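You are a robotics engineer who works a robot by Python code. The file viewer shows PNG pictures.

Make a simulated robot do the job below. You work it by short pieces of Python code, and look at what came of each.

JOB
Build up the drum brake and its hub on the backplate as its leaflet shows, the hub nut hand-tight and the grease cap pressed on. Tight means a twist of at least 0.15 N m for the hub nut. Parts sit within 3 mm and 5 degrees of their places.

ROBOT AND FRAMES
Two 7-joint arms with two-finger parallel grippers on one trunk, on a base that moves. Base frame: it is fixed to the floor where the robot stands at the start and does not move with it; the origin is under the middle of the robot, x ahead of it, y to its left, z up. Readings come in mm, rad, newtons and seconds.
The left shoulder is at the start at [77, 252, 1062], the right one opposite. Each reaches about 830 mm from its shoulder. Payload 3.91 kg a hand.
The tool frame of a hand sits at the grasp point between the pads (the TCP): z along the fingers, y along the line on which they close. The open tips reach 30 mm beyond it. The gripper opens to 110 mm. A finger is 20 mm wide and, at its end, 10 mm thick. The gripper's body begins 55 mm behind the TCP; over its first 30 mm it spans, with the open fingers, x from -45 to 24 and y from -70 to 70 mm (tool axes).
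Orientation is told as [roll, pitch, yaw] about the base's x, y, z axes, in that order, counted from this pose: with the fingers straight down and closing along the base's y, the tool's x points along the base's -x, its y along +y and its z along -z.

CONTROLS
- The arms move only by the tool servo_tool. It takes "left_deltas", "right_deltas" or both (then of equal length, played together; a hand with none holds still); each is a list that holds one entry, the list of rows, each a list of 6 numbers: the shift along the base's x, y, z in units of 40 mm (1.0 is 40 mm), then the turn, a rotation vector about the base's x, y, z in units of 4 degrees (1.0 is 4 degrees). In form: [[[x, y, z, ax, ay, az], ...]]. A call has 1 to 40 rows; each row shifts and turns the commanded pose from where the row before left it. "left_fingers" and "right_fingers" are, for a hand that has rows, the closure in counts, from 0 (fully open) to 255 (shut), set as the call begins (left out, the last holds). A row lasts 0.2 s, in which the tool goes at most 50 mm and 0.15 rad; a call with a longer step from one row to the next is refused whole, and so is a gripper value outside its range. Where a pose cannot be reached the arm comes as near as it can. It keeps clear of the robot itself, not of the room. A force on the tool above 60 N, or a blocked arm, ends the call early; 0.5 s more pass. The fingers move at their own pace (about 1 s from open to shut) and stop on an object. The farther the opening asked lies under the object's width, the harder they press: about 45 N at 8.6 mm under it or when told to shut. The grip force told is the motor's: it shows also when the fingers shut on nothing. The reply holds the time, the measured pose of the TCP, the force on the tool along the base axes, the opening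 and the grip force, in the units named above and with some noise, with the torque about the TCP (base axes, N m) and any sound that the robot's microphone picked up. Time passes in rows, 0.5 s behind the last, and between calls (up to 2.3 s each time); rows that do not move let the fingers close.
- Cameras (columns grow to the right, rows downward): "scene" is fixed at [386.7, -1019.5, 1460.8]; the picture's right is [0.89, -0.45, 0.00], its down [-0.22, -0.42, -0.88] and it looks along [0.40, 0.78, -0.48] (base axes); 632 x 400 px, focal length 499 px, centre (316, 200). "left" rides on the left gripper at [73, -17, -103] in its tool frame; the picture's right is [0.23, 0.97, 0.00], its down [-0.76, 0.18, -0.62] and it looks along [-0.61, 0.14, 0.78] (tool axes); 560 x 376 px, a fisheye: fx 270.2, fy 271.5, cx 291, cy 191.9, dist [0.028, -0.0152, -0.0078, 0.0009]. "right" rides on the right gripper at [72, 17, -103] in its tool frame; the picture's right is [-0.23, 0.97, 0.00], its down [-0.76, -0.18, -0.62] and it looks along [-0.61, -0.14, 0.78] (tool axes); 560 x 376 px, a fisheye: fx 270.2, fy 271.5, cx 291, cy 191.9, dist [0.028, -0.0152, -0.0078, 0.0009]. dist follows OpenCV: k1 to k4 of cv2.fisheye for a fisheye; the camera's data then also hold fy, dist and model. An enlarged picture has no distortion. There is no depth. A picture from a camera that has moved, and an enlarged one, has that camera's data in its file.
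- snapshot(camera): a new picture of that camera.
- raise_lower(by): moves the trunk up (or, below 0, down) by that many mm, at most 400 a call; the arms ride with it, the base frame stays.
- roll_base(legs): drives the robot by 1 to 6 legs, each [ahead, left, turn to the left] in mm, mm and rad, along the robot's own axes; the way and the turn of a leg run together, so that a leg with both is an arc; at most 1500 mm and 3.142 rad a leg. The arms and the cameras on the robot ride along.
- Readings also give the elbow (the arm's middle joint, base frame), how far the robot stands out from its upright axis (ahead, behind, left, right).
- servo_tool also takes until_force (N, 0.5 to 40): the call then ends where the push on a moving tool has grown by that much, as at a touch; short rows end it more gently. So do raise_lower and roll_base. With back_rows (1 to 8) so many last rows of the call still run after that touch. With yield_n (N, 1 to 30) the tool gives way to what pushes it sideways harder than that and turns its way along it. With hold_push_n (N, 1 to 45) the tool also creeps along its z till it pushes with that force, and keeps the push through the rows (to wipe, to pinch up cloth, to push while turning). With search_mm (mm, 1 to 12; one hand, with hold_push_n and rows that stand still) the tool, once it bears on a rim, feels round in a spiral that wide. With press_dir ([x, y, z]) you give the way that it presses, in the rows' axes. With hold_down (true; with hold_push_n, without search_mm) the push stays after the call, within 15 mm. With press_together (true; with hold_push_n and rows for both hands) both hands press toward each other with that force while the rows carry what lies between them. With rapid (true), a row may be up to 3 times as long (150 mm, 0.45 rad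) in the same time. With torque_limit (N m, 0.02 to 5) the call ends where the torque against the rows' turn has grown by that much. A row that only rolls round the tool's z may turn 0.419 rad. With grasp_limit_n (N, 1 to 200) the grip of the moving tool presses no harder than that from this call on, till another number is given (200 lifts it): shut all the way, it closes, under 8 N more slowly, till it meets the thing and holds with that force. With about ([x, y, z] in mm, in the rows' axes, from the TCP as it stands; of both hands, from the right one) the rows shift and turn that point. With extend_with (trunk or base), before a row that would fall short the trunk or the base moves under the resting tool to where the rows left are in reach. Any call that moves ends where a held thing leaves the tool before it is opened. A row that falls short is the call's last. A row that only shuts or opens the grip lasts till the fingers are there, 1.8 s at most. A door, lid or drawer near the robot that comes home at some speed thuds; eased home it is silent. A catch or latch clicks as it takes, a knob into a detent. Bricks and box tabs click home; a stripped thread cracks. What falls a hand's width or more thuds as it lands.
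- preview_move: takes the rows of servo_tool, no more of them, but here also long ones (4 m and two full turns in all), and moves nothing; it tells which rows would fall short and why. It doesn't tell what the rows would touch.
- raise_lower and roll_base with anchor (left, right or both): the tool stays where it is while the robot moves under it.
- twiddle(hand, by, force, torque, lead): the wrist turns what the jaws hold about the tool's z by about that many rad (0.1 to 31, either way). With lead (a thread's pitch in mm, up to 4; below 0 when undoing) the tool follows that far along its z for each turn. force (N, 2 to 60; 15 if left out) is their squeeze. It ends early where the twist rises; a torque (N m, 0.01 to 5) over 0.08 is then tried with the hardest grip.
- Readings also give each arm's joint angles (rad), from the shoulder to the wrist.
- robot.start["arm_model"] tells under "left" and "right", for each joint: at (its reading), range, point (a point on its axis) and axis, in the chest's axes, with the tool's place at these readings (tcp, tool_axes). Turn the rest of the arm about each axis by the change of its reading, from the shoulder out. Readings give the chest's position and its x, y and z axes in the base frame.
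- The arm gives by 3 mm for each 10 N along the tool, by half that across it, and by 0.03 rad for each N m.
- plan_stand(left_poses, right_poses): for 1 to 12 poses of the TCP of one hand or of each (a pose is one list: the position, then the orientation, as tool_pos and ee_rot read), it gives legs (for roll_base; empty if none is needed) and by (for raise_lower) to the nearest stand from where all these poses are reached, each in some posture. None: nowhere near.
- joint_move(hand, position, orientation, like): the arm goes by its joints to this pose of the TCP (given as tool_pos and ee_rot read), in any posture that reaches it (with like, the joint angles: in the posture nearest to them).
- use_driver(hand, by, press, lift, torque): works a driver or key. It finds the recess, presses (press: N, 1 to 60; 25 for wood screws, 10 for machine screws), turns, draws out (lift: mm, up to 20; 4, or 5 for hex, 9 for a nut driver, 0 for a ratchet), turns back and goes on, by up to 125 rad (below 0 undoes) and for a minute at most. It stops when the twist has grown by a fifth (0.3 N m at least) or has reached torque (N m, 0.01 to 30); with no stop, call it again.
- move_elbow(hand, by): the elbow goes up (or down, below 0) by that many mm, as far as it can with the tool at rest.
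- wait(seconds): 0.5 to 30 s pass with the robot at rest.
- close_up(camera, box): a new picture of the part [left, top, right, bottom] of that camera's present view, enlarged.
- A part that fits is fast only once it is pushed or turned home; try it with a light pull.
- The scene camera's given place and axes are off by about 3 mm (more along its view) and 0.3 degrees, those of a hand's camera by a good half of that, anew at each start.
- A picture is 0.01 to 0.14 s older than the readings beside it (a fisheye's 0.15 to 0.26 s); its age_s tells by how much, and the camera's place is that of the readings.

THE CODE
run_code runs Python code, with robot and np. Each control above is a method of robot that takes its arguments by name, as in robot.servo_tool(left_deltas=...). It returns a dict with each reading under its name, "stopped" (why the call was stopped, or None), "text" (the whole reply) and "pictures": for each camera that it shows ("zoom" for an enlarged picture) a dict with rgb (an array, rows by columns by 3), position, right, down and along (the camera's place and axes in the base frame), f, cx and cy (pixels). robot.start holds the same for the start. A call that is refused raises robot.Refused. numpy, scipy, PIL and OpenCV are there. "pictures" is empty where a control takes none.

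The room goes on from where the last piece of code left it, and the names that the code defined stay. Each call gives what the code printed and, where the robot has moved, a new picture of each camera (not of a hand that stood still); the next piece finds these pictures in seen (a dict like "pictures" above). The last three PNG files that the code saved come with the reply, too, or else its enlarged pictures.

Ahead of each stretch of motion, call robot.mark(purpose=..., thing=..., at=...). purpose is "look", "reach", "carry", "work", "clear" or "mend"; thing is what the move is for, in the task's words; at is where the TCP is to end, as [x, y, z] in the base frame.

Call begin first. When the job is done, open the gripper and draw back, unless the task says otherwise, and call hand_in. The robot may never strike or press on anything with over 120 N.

Request:
begin()

```text
The code runs in /workdir/runs/start0.
clock: 0.0
left_tool_pos: [400.2, 164.6, 1180.7]
left_ee_rot: [-0.001, 0.001, 0.001]
left_contact_force: [1.0, 0.1, 0.0]
left_wrist_torque: [0.02, -0.01, 0.0]
left_finger_gap: 110.0
left_gripper_force: 0.0
left_joint angles: [2.707, 0.625, -1.318, 1.759, 2.194, -2.011, 1.342]
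left_elbow: [314.0, 423.2, 1221.7]
right_tool_pos: [398.5, -168.3, 1187.2]
right_ee_rot: [0.001, 0.0, 0.0]
right_contact_force: [0.4, -0.7, 0.2]
right_wrist_torque: [-0.02, 0.02, 0.0]
right_finger_gap: 110.0
right_gripper_force: 0.1
right_joint angles: [2.74, 0.63, -1.342, 1.745, -0.929, 2.011, -1.819]
right_elbow: [306.4, -425.3, 1230.0]
trunk travel left (down, up): [-325.0, 189.0]
robot x, y, heading: [-1.7, -3.1, -0.0]
stands out: [445.0, 311.0, 495.0, 496.0]
chest position: [59.6, -1.2, 1073.4]
chest axes: [[0.8457, 0.0, -0.5337], [0.0, 1.0, 0.0], [0.5337, 0.0, 0.8457]]
at 0 s; pictures: scene, right, left
```

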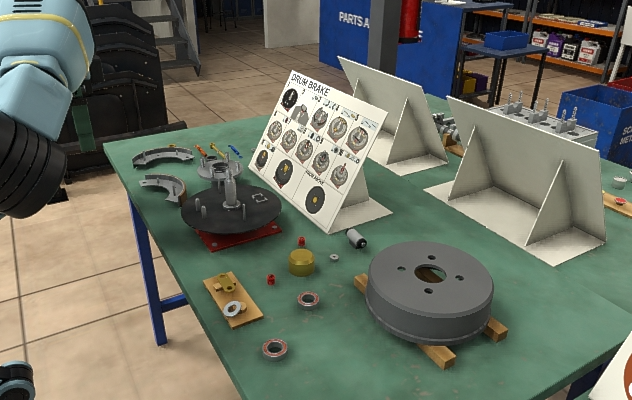

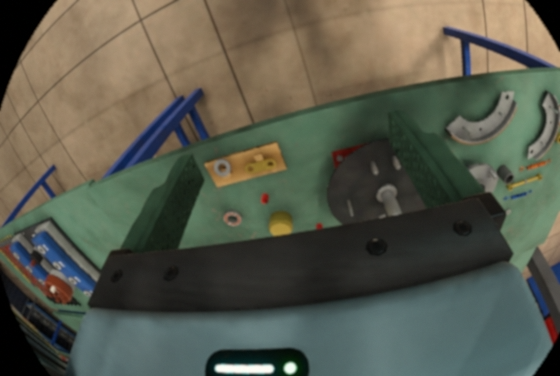

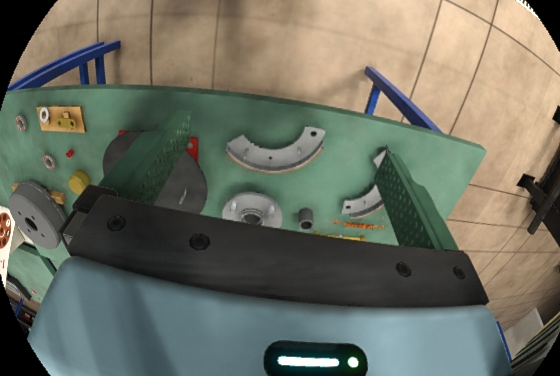

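```python
import os
print(robot.start.keys())
print({k:(v if k!='rgb' else v.shape) for k,v in robot.start['pictures']['scene'].items()})
r=robot.close_up(camera='scene', box=[240,60,400,240])
print(r['text'])
print({k:(v if k!='rgb' else v.shape) for k,v in r['pictures']['zoom'].items()})
print(robot.start['arm_model'])
print(os.listdir('.'))
```

```text
dict_keys(['stopped', 'text', 'clock', 'left_tool_pos', 'left_ee_rot', 'left_contact_force', 'left_wrist_torque', 'left_finger_gap', 'left_gripper_force', 'left_joint angles', 'left_elbow', 'right_tool_pos', 'right_ee_rot', 'right_contact_force', 'right_wrist_torque', 'right_finger_gap', 'right_gripper_force', 'right_joint angles', 'right_elbow', 'trunk travel left (down, up)', 'robot x, y, heading', 'stands out', 'chest position', 'chest axes', 'pictures', 'arm_model'])
{'position': array([  386.7, -1019.5,  1460.8]), 'right': array([ 0.8908, -0.4544,  0.    ]), 'down': array([-0.2163, -0.424 , -0.8795]), 'along': array([ 0.3996,  0.7834, -0.4759]), 'f': 498.9, 'cx': 316.0, 'cy': 200.0, 'age_s': 0.096, 'rgb': (400, 632, 3)}
2.22 times; it has an f, cx and cy of its own
{'position': array([  386.7, -1019.5,  1460.8]), 'right': array([ 0.8908, -0.4544,  0.    ]), 'down': array([-0.2163, -0.424 , -0.8795]), 'along': array([ 0.3996,  0.7834, -0.4759]), 'f': 1108.6, 'cx': 307.1, 'cy': 311.1, 'age_s': 0.096, 'rgb': (400, 632, 3)}
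{'left': {'at': [2.70613, 0.62553, -1.31772, 1.75964, 2.1944, -2.0101, 1.34163], 'range': [[-1.15192, 2.96706], [-0.40143, 2.56563], [-2.56563, 2.56563], [0.03491, 2.51327], [-2.86234, 2.86234], [-2.00713, 2.00713], [-3.00197, 3.00197]], 'point': [[20.0, 182.0, 0.0], [20.0, 252.0, 0.0], [54.1, 310.5, 73.4], [134.2, 423.3, 263.2], [139.1, 349.5, 334.6], [128.2, 165.5, 432.9], [157.6, 165.5, 386.4]], 'axis': [[0.0, -1.0, 0.0], [-0.9067, 0.0, 0.4218], [-0.3419, -0.5855, -0.7351], [0.9397, -0.203, -0.2754], [0.0524, 0.8808, -0.4706], [-0.8232, -0.2286, -0.5196], [-0.5339, 0.0007, 0.8455]], 'slides': [False, False, False, False, False, False, False], 'tcp': [229.6, 165.4, 272.3], 'tool_axes': [[-0.8455, -0.0015, -0.5339], [-0.0009, 1.0, -0.0014], [0.5339, -0.0007, -0.8455]]}, 'right': {'at': [2.73999, 0.63059, -1.34268, 1.7455, -0.92817, 2.00992, -1.81916], 'range': [[-1.15192, 2.96706], [-0.40143, 2.56563], [-2.56563, 2.56563], [0.03491, 2.51327], [-2.86234, 2.86234], [-2.00713, 2.00713], [-3.00197, 3.00197]], 'point': [[20.0, -182.0, 0.0], [20.0, -252.0, 0.0], [51.5, -310.9, 74.2], [125.6, -424.6, 265.9], [131.2, -351.7, 338.1], [123.1, -168.4, 438.1], [152.5, -168.4, 391.5]], 'axis': [[0.0, -1.0, 0.0], [0.9204, 0.0, -0.391], [0.3158, -0.5896, 0.7434], [-0.9487, -0.1826, 0.2581], [-0.0387, 0.8773, 0.4783], [-0.8198, 0.2458, -0.5173], [0.5336, 0.0, -0.8457]], 'slides': [False, False, False, False, False, False, False], 'tcp': [224.5, -168.4, 277.4], 'tool_axes': [[-0.8457, 0.0, -0.5336], [0.0, 1.0, 0.0], [0.5336, 0.0, -0.8457]]}}
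['now.json', '.link', '.new', '.mark', '.shown', 'printed.txt', 'pics']
at 0 s; pictures: 002_zoom.png
```

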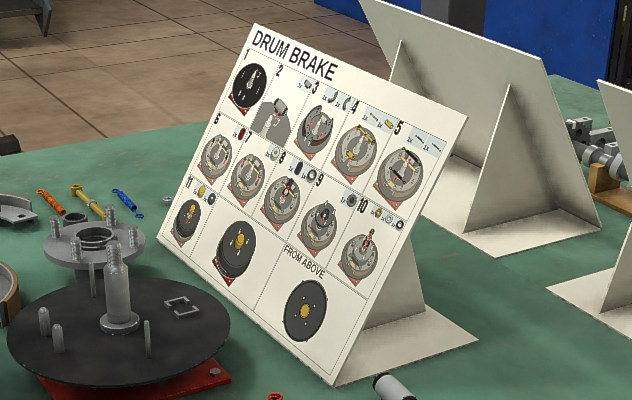

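```python
import cv2
from PIL import Image
def save(name,rgb,s=1):
    im=Image.fromarray(np.ascontiguousarray(rgb))
    if s!=1: im=im.resize((int(im.width*s),int(im.height*s)),Image.LANCZOS)
    im.save(name)
def zoom(cam,box):
    return robot.close_up(camera=cam,box=[float(b) for b in box])['pictures']['zoom']
def ray(P,u,v):
    if P.get('model') is not None and 'fish' in str(P.get('model')):
        K=np.array([[P['f'],0,P['cx']],[0,P['fy'],P['cy']],[0,0,1.]])
        x,y=cv2.fisheye.undistortPoints(np.array([[[u,v]]],float),K,np.array(P['dist'],float))[0,0]
    else:
        x=(u-P['cx'])/P['f']; y=(v-P['cy'])/P.get('fy',P['f'])
    d=x*np.array(P['right'])+y*np.array(P['down'])+np.array(P['along'])
    return d/np.linalg.norm(d)
def proj(P,X):
    X=np.atleast_2d(np.array(X,float))-np.array(P['position'])
    c=np.stack([X@np.array(P['right']),X@np.array(P['down']),X@np.array(P['along'])],-1)
    if P.get('model') is not None and 'fish' in str(P.get('model')):
        r=np.hypot(c[:,0],c[:,1]); th=np.arctan2(r,c[:,2]); k=P['dist']
        td=th*(1+k[0]*th**2+k[1]*th**4+k[2]*th**6+k[3]*th**8)
        s=td/np.maximum(r,1e-9)
        return np.stack([P['f']*c[:,0]*s+P['cx'],P['fy']*c[:,1]*s+P['cy']],-1)
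    return np.stack([P['f']*c[:,0]/c[:,2]+P['cx'],P.get('fy',P['f'])*c[:,1]/c[:,2]+P['cy']],-1)
def hit(P,u,v,z):
    d=ray(P,u,v); p=np.array(P['position']); return p+d*(z-p[2])/d[2]
print({k:(v if k!='rgb' else v.shape) for k,v in robot.start['pictures']['left'].items()})
S0=robot.start['pictures']['scene']; L0=robot.start['pictures']['left']; R0=robot.start['pictures']['right']
zs=[]
for b in [[262,65,357,125],[305,85,400,145],[245,115,340,175],[290,125,385,185],[245,155,340,215],[280,175,375,235]]:
    zs.append(zoom('scene',b))
save('a.png',np.vstack([np.hstack([zs[0]['rgb'],zs[1]['rgb']]),np.hstack([zs[2]['rgb'],zs[3]['rgb']]),np.hstack([zs[4]['rgb'],zs[5]['rgb']])]))
print([z['f'] for z in zs])
```

```text
{'position': array([ 325.4,  149. , 1283.5]), 'right': array([-0.229 ,  0.9734, -0.0011]), 'down': array([0.7598, 0.1795, 0.6248]), 'along': array([ 0.6084,  0.1422, -0.7808]), 'f': 270.2, 'cx': 291.0, 'cy': 191.9, 'fy': 271.5, 'dist': array([ 0.028 , -0.0152, -0.0078,  0.0009]), 'model': 'fisheye', 'age_s': 0.172, 'rgb': (376, 560, 3)}
[3318.8, 3318.8, 3318.8, 3318.8, 3318.8, 3318.8]
at 0 s; pictures: a.png
```

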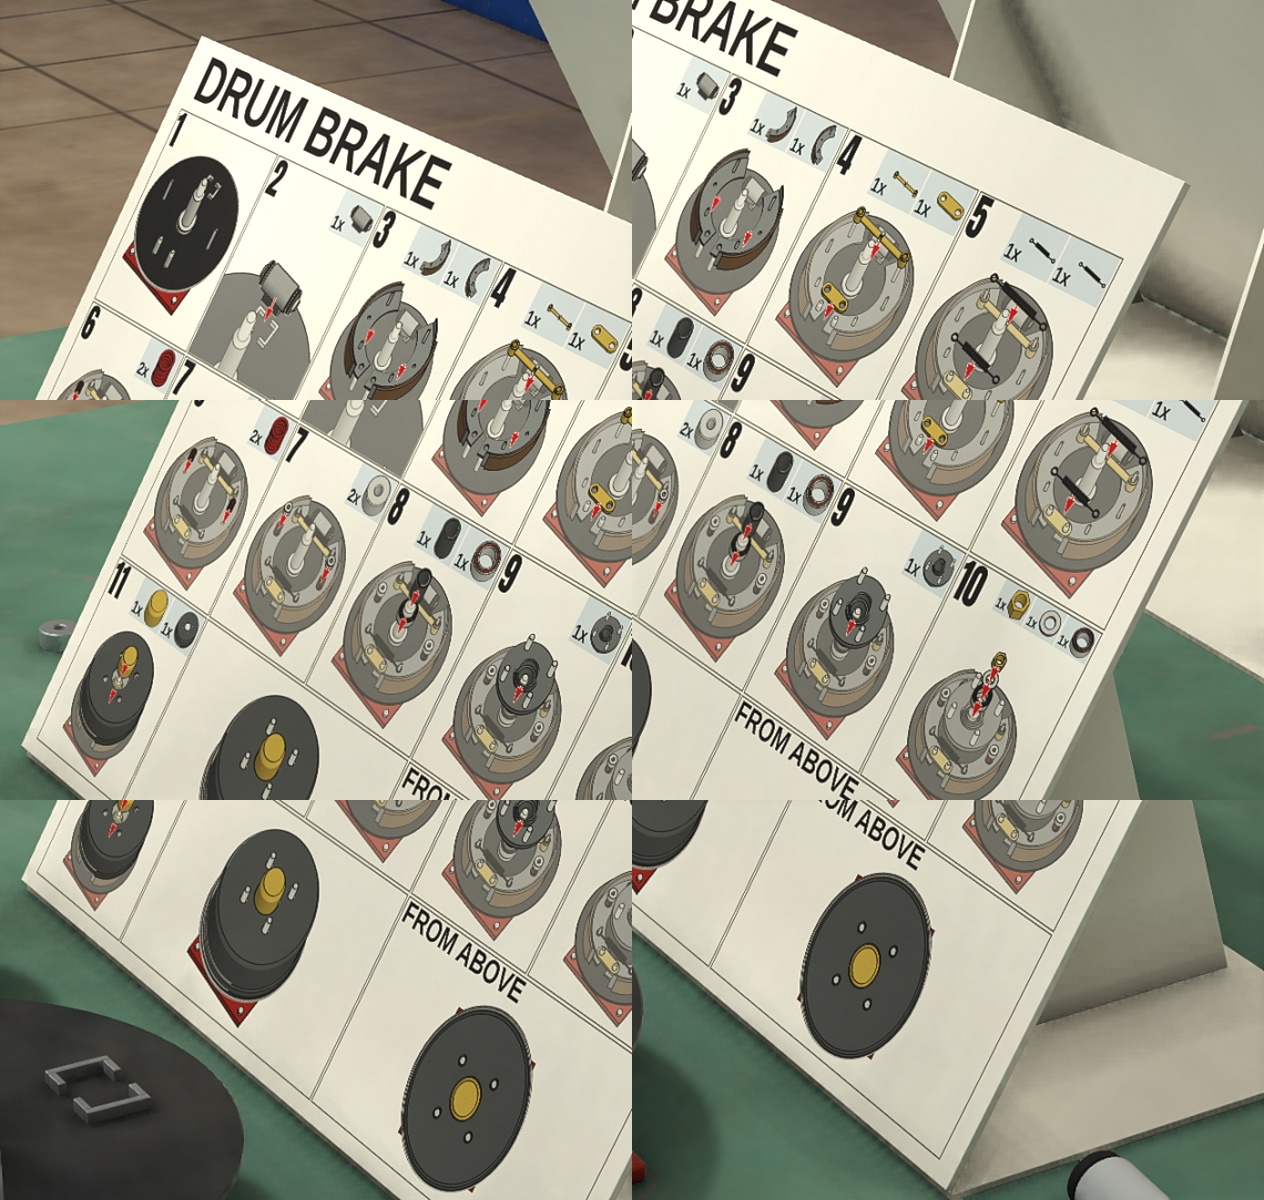

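```python
def mosaic(cam,box,s=6):
    # for scene (pinhole) camera
    x0,y0,x1,y1=box
    W=int((x1-x0)*s);H=int((y1-y0)*s)
    out=np.zeros((H,W,3),np.uint8)
    tw,th=632/s,400/s
    P=None
    y=y0
    while y<y1:
        x=x0
        while x<x1:
            xx=min(x,632-tw); yy=min(y,400-th)
            z=zoom(cam,[xx,yy,xx+tw,yy+th])
            k=z['f']/498.9
            # zoom px u' = k*(u-316)+cx'
            # out px U = s*(u-x0)
            a=k/s
            M=np.array([[a,0,k*(x0-316)+z['cx']],[0,a,k*(y0-200)+z['cy']]])
            w=cv2.warpAffine(z['rgb'],M,(W,H),flags=cv2.INTER_CUBIC|cv2.WARP_INVERSE_MAP)
            m=cv2.warpAffine(np.ones(z['rgb'].shape[:2],np.uint8),M,(W,H),flags=cv2.INTER_NEAREST|cv2.WARP_INVERSE_MAP)
            m=cv2.erode(m,np.ones((5,5),np.uint8))
            out[m>0]=w[m>0]
            x+=tw-2
        y+=th-2
    P=dict(z); P['rgb']=out; P['f']=498.9*s; P['cx']=(316-x0)*s; P['cy']=(200-y0)*s
    return P
ML=mosaic('scene',[240,60,400,240])
save('ml.png',ML['rgb'])
```

```text
at 0 s; pictures: ml.png
```

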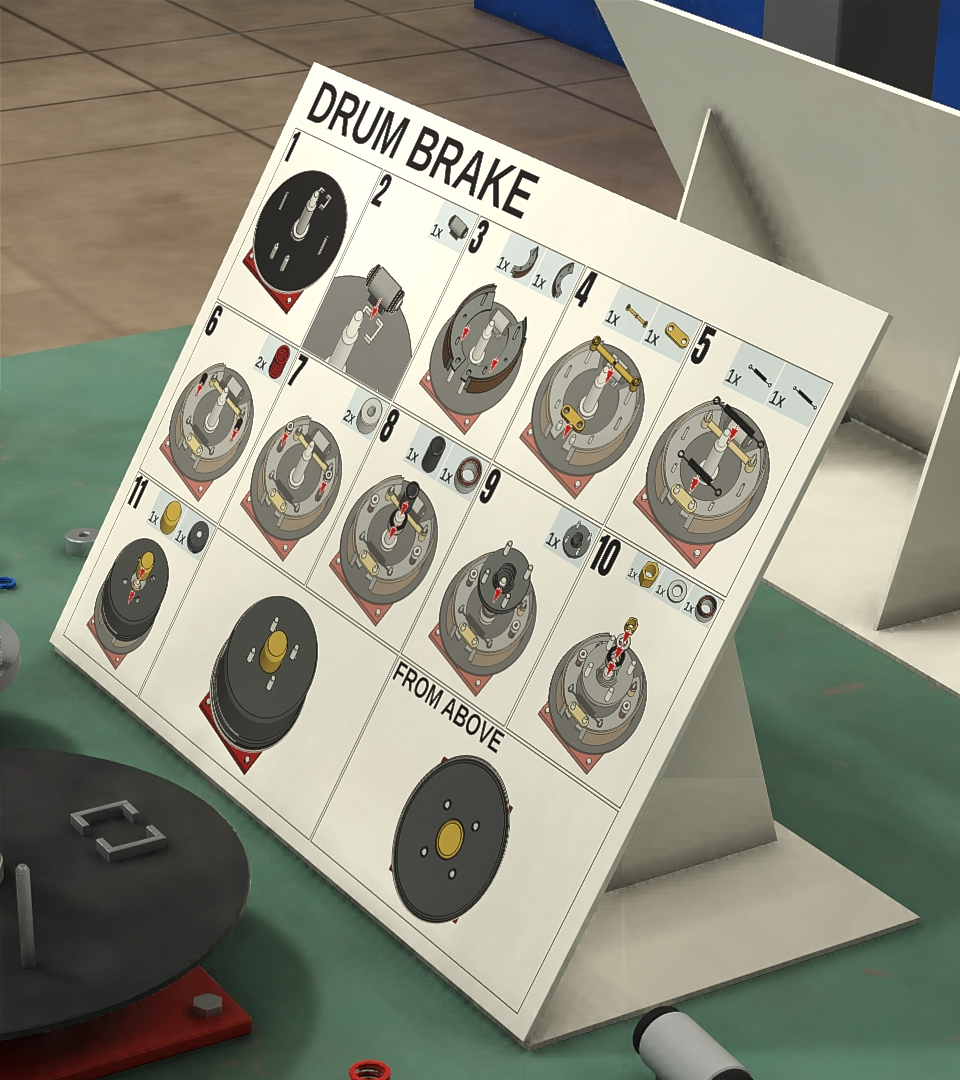

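```python
src=np.float32([[314,63],[888,315],[524,1040],[50,641]])
W,H=3000,2100
Hm=cv2.getPerspectiveTransform(src,np.float32([[0,0],[W,0],[W,H],[0,H]]))
lf=cv2.warpPerspective(ML['rgb'],Hm,(W,H),flags=cv2.INTER_CUBIC)
save('l1.png',lf[200:850,40:1800]); save('l2.png',lf[200:850,1750:3000],1.3); save('l3.png',lf[820:1450,40:1800])
```

```text
at 0 s; pictures: l1.png, l2.png, l3.png
```

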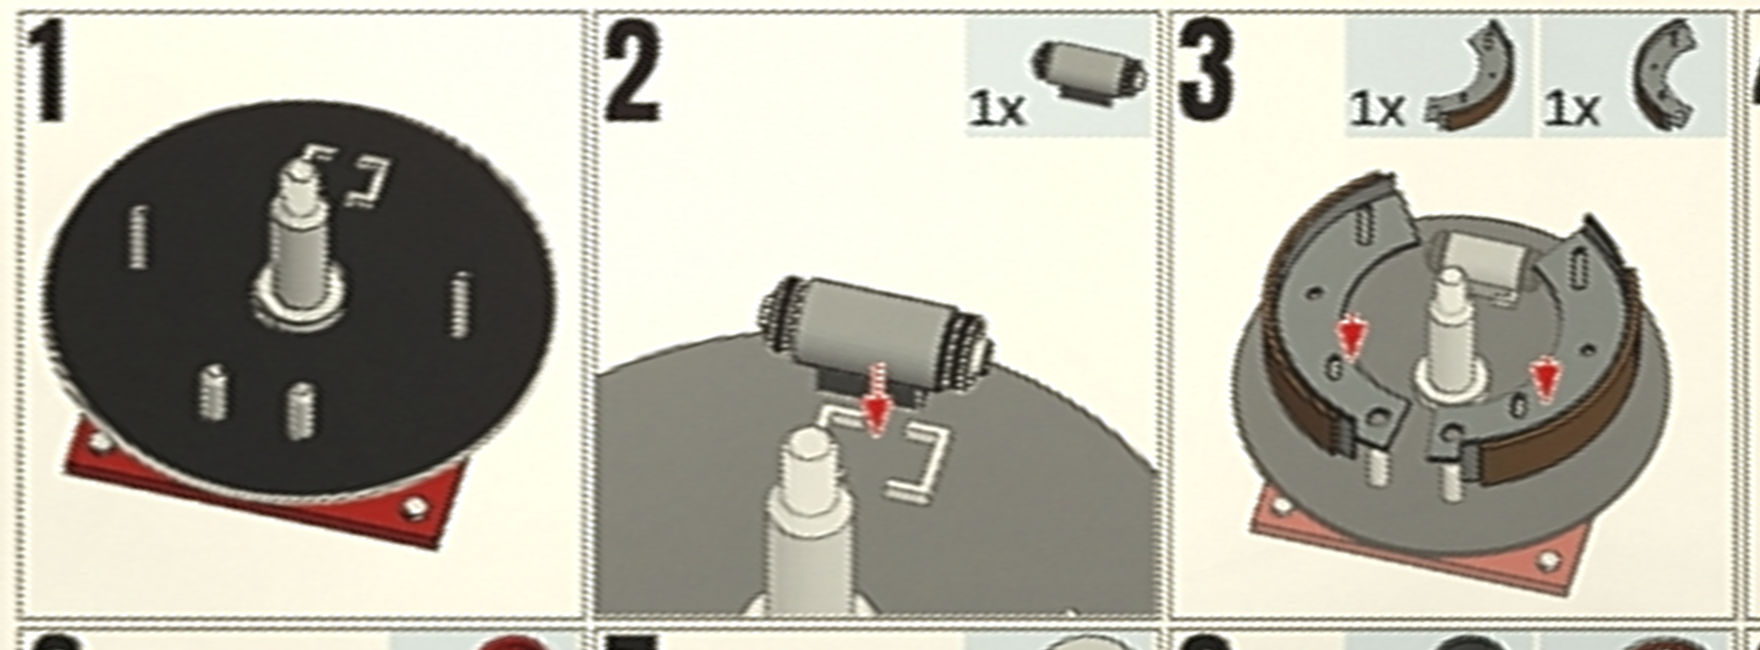

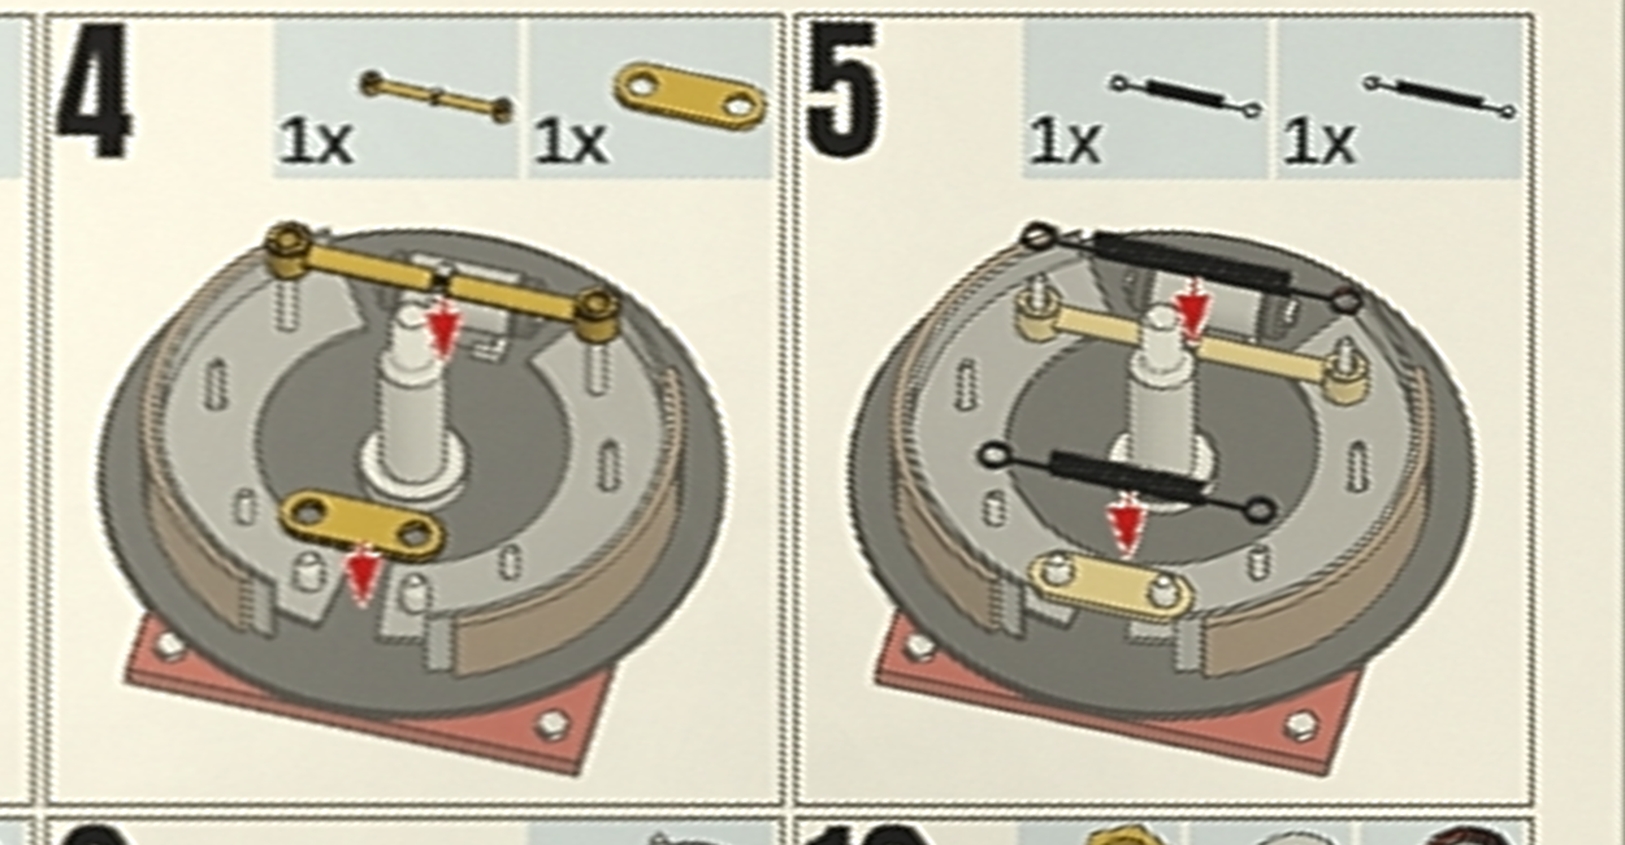

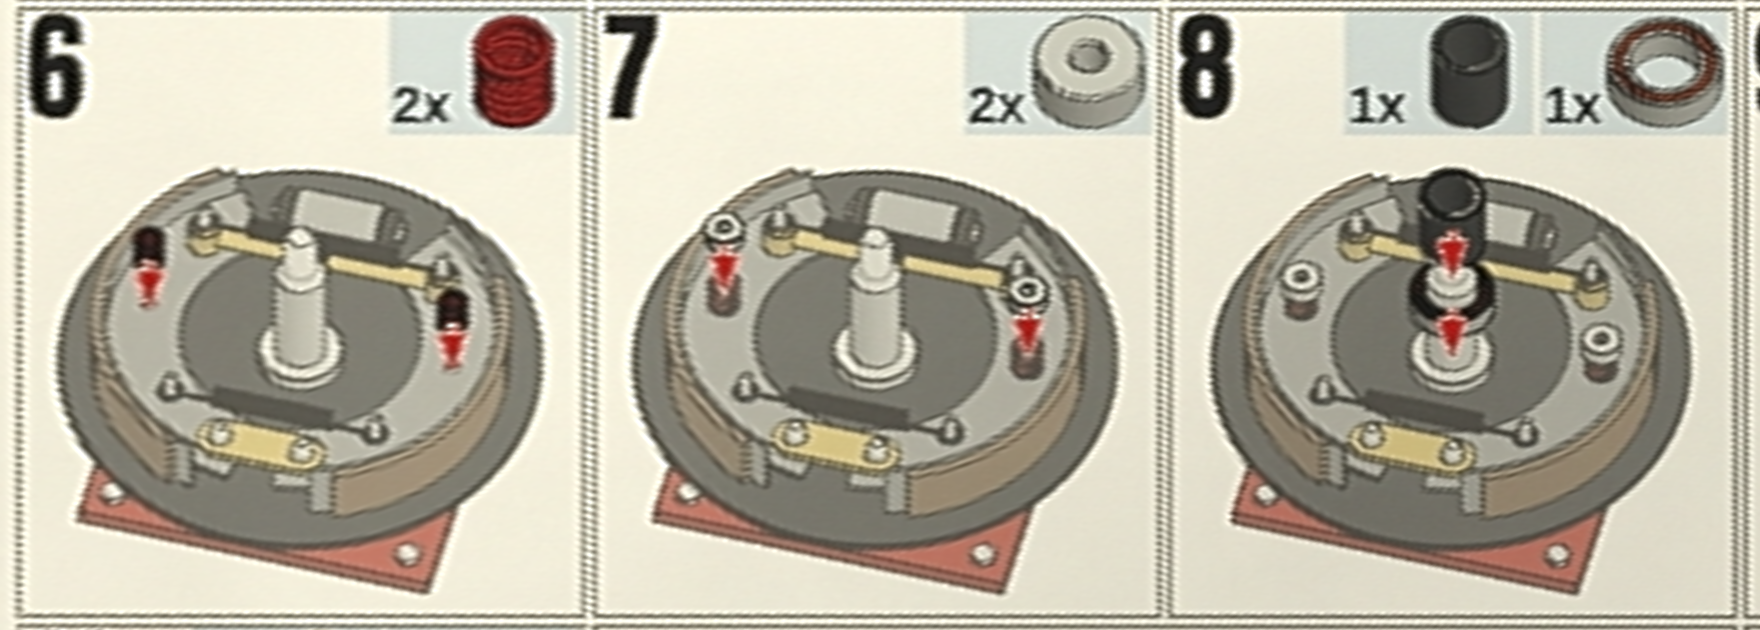

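```python
save('l4.png',lf[820:1450,1750:3000],1.3)
MA=mosaic('scene',[120,130,300,260]); save('ma.png',MA['rgb'],1.4)
MB=mosaic('scene',[190,220,390,375]); save('mb.png',MB['rgb'],1.3)
```

```text
at 0 s; pictures: l4.png, ma.png, mb.png
```

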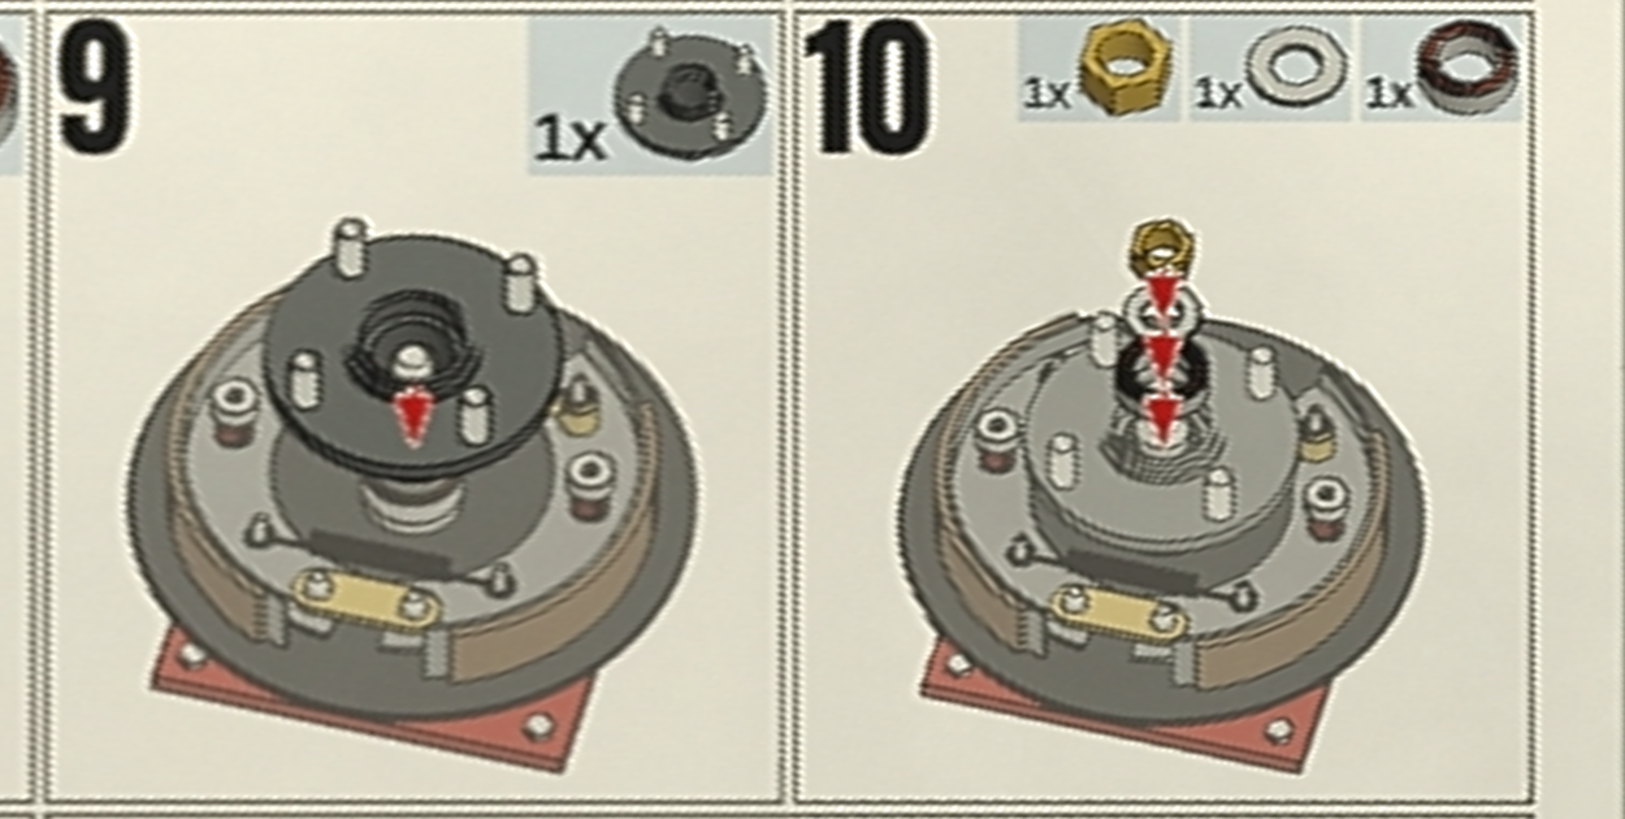

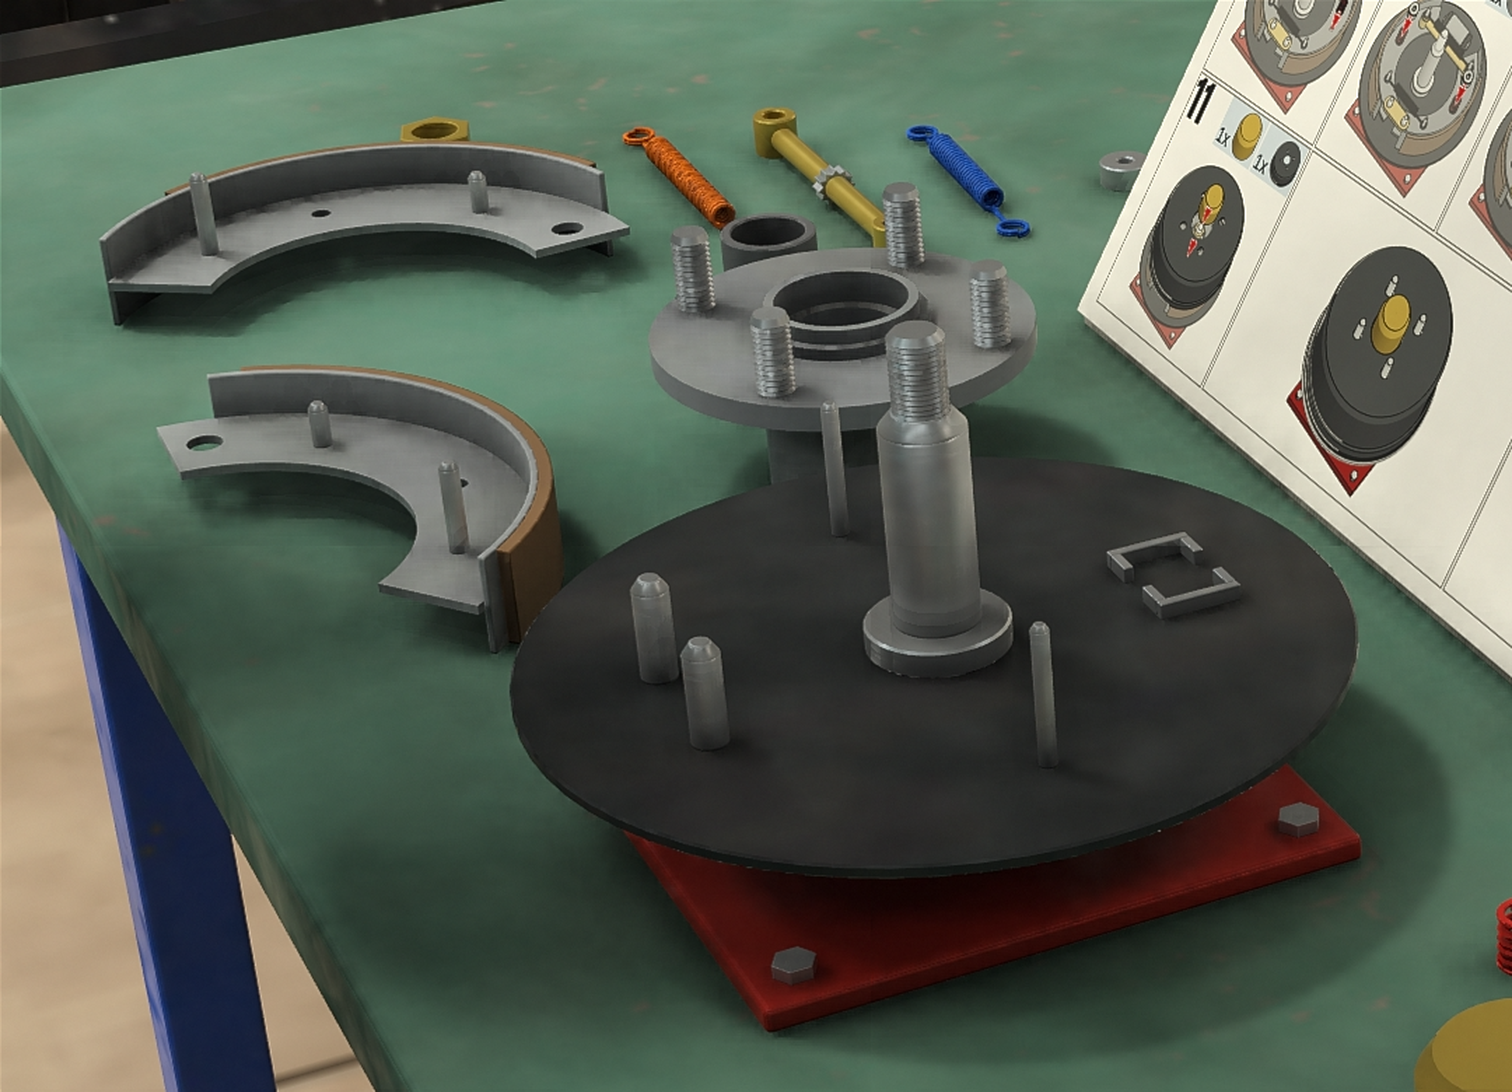

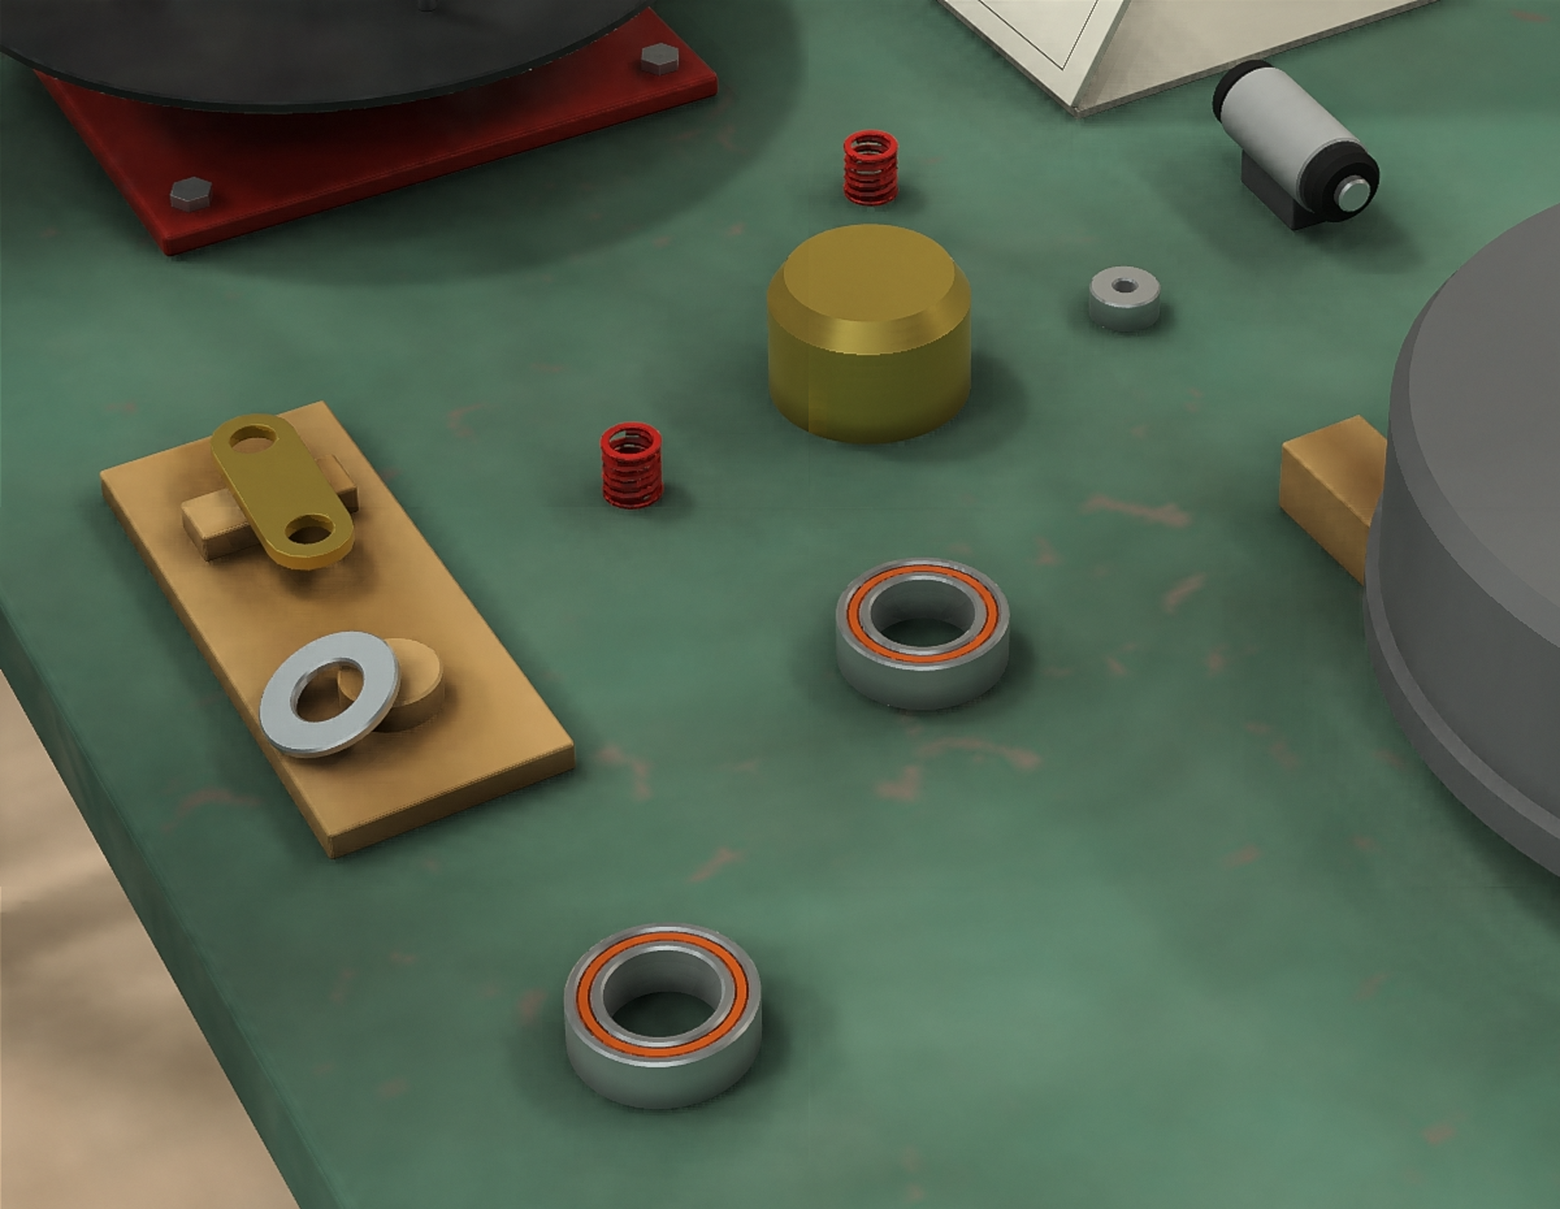

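```python
save('l5.png',lf[1420:2080,40:3000],0.6)
MC=mosaic('scene',[340,220,520,380]); save('mc.png',MC['rgb'],1.2)
zl=[zoom('left',b) for b in [[100,100,240,194],[210,110,350,204],[200,170,340,264],[300,150,440,244]]]
print(zl[0]['rgb'].shape, {k:v for k,v in zl[0].items() if k!='rgb'})
save('zl.png',np.vstack([np.hstack([zl[0]['rgb'],zl[1]['rgb']]),np.hstack([zl[2]['rgb'],zl[3]['rgb']])]),1.4)
```

```text
(560, 560, 3) {'position': array([ 325.4,  149. , 1283.5]), 'right': array([-0.229 ,  0.9734, -0.0011]), 'down': array([0.7598, 0.1795, 0.6248]), 'along': array([ 0.6084,  0.1422, -0.7808]), 'f': 806.2, 'cx': 713.8, 'cy': 447.1, 'age_s': 0.172}
at 0 s; pictures: l5.png, mc.png, zl.png
```

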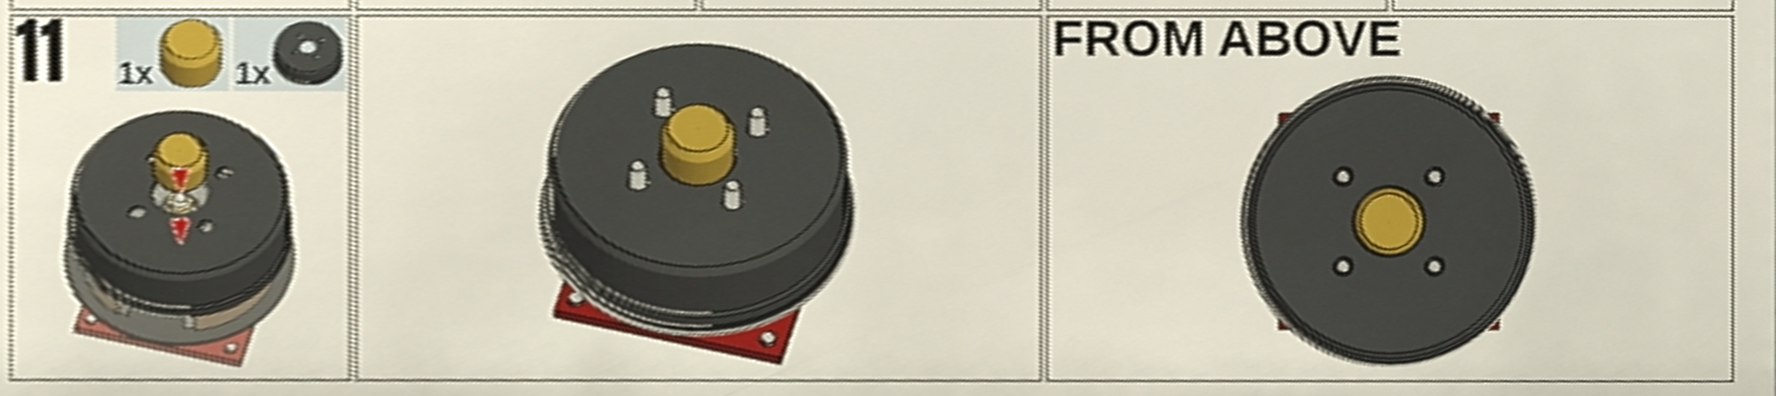

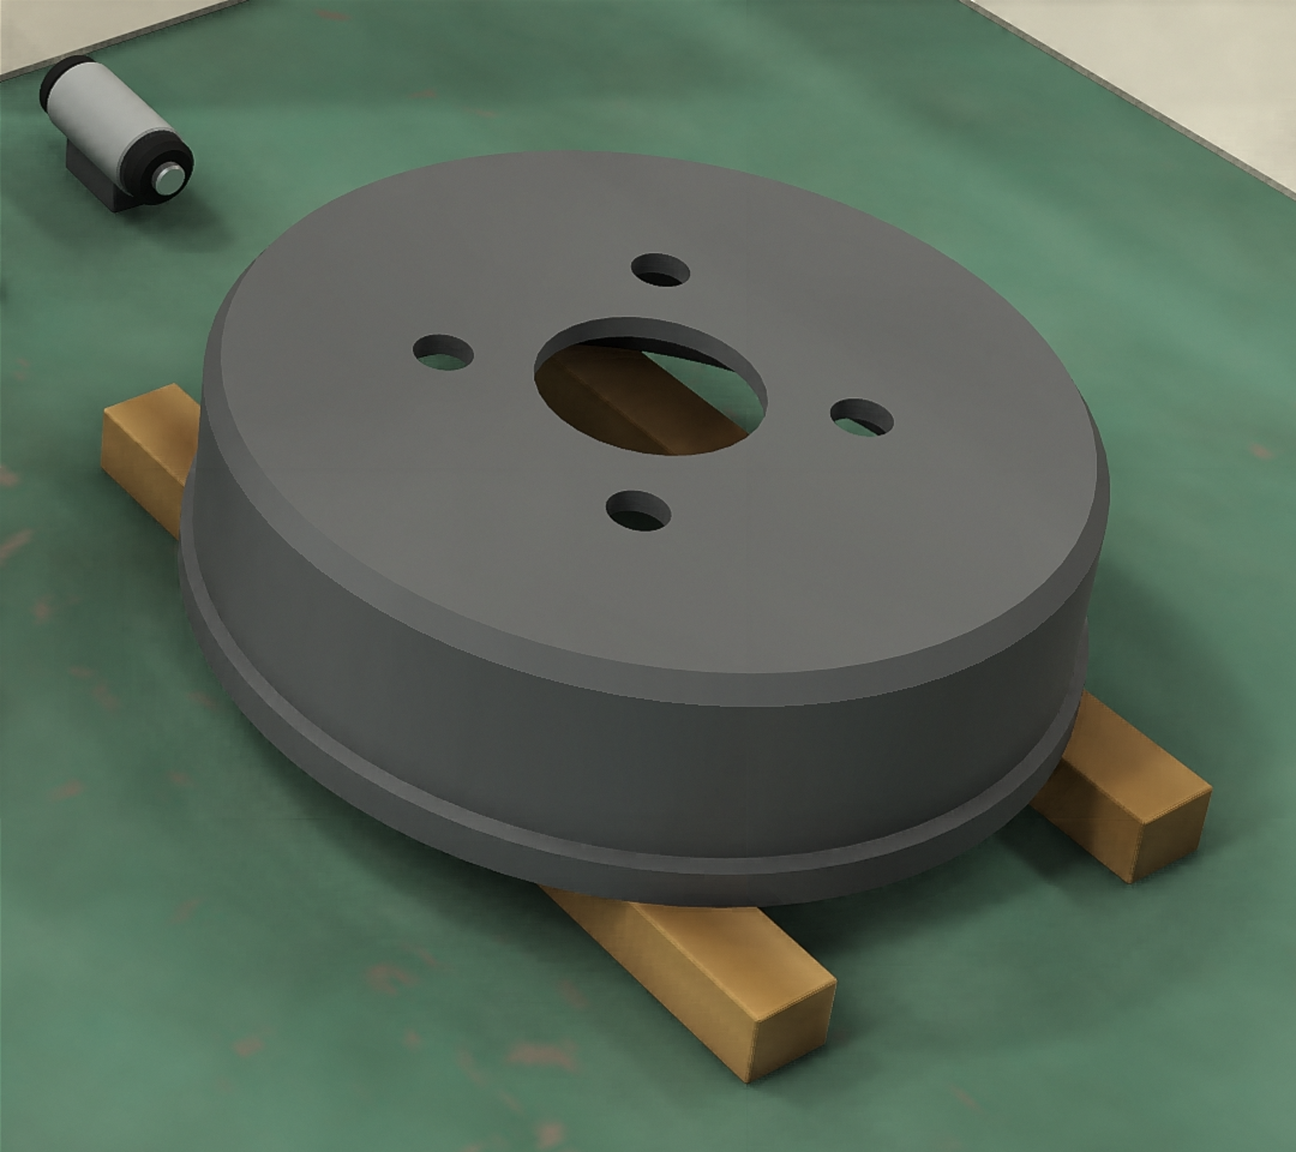

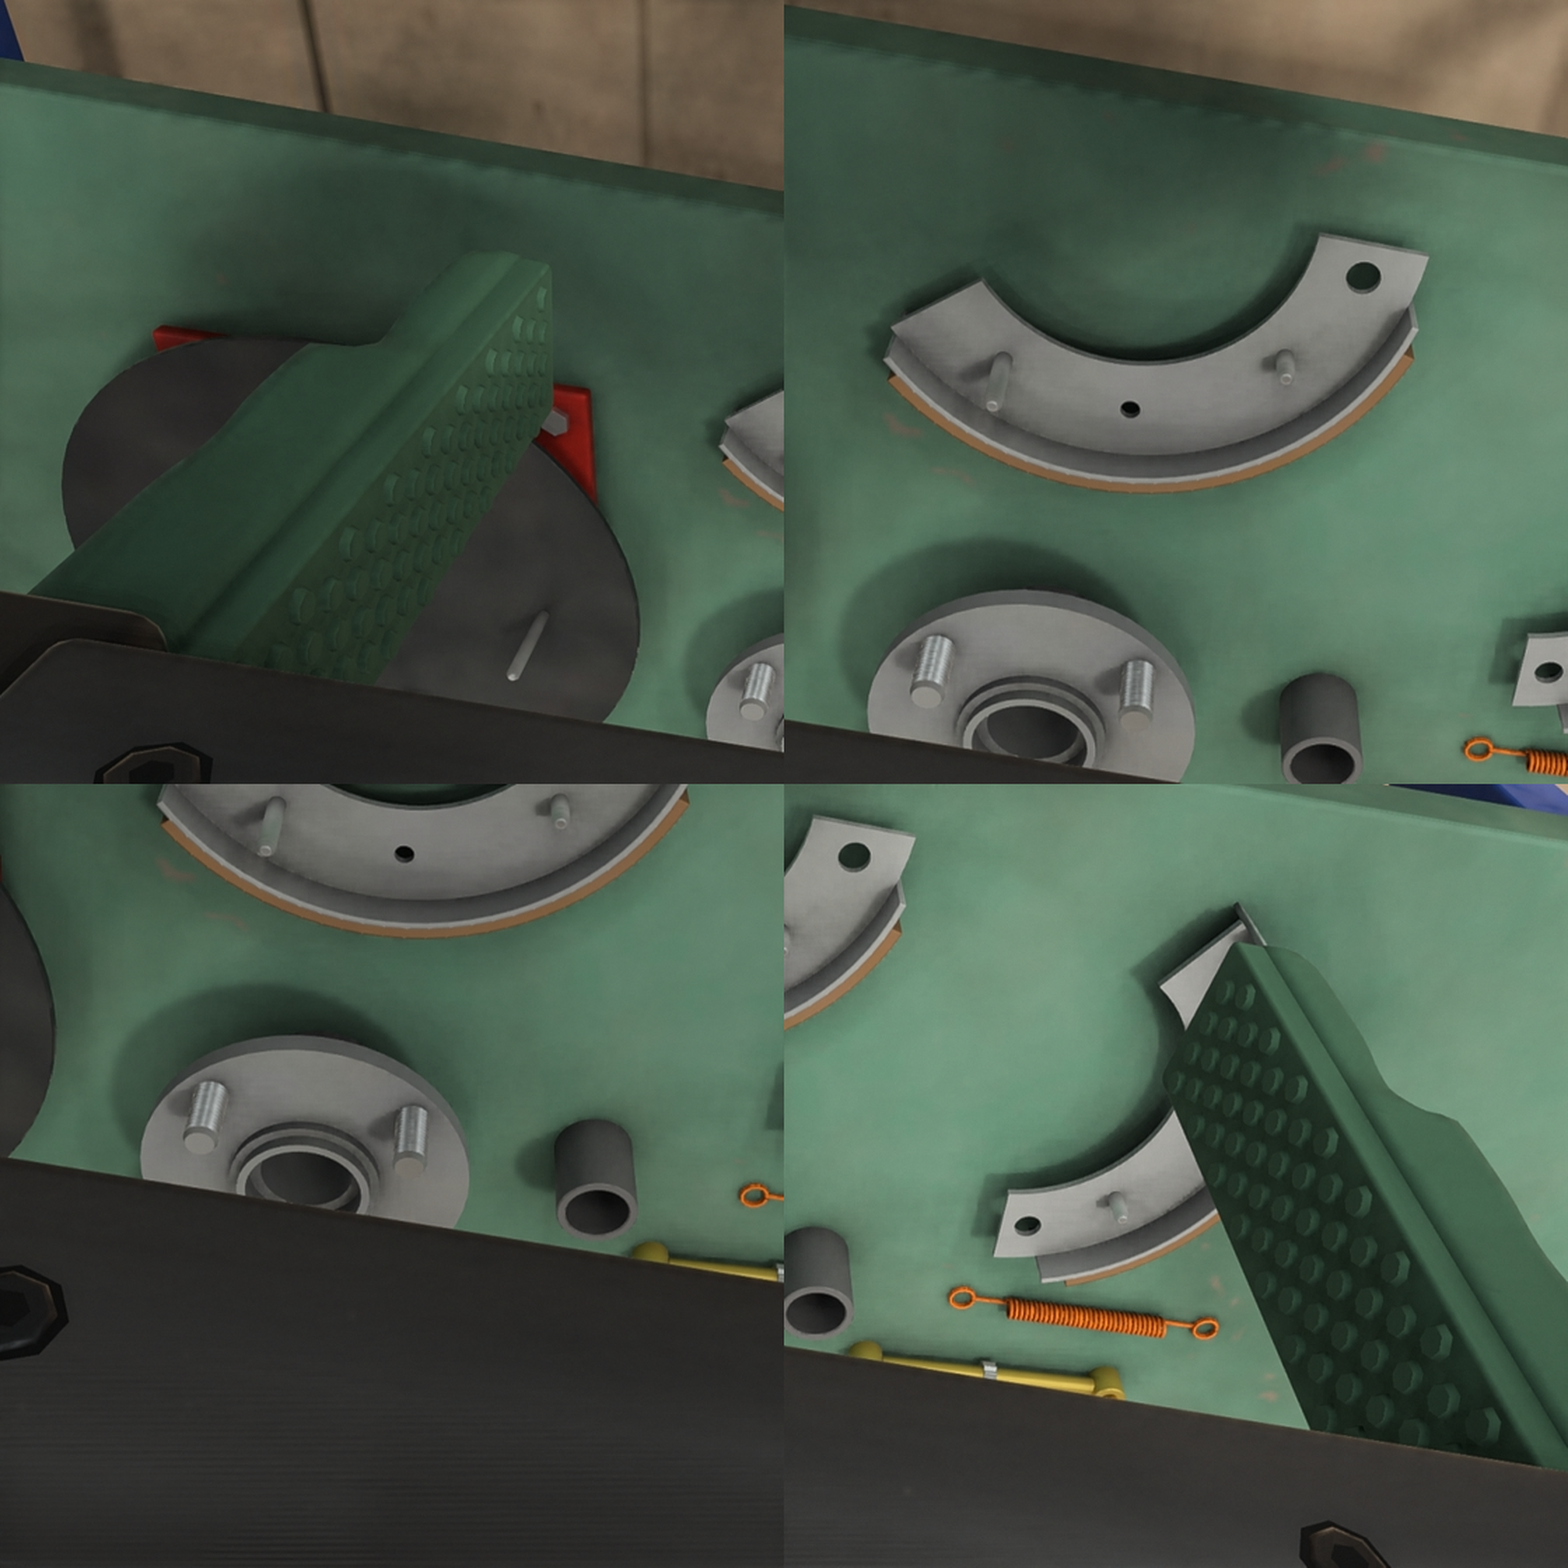

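```python
zr=[zoom('right',b) for b in [[195,130,295,230],[315,130,425,240],[430,80,560,210],[210,170,330,290]]]
save('zr.png',np.vstack([np.hstack([zr[0]['rgb'],zr[1]['rgb']]),np.hstack([zr[2]['rgb'],zr[3]['rgb']])]),1.4)
zl2=[zoom('left',b) for b in [[10,80,100,170],[0,140,110,250],[215,110,335,230],[320,160,410,250]]]
save('zl.png',np.vstack([np.hstack([zl2[0]['rgb'],zl2[1]['rgb']]),np.hstack([zl2[2]['rgb'],zl2[3]['rgb']])]),1.4)
print([z['f'] for z in zr+zl2])
```

```text
[1431.9, 1222.4, 487.1, 1182.9, 273.4, 493.2, 1202.3, 1519.3]
at 0 s; pictures: zr.png, zl.png
```

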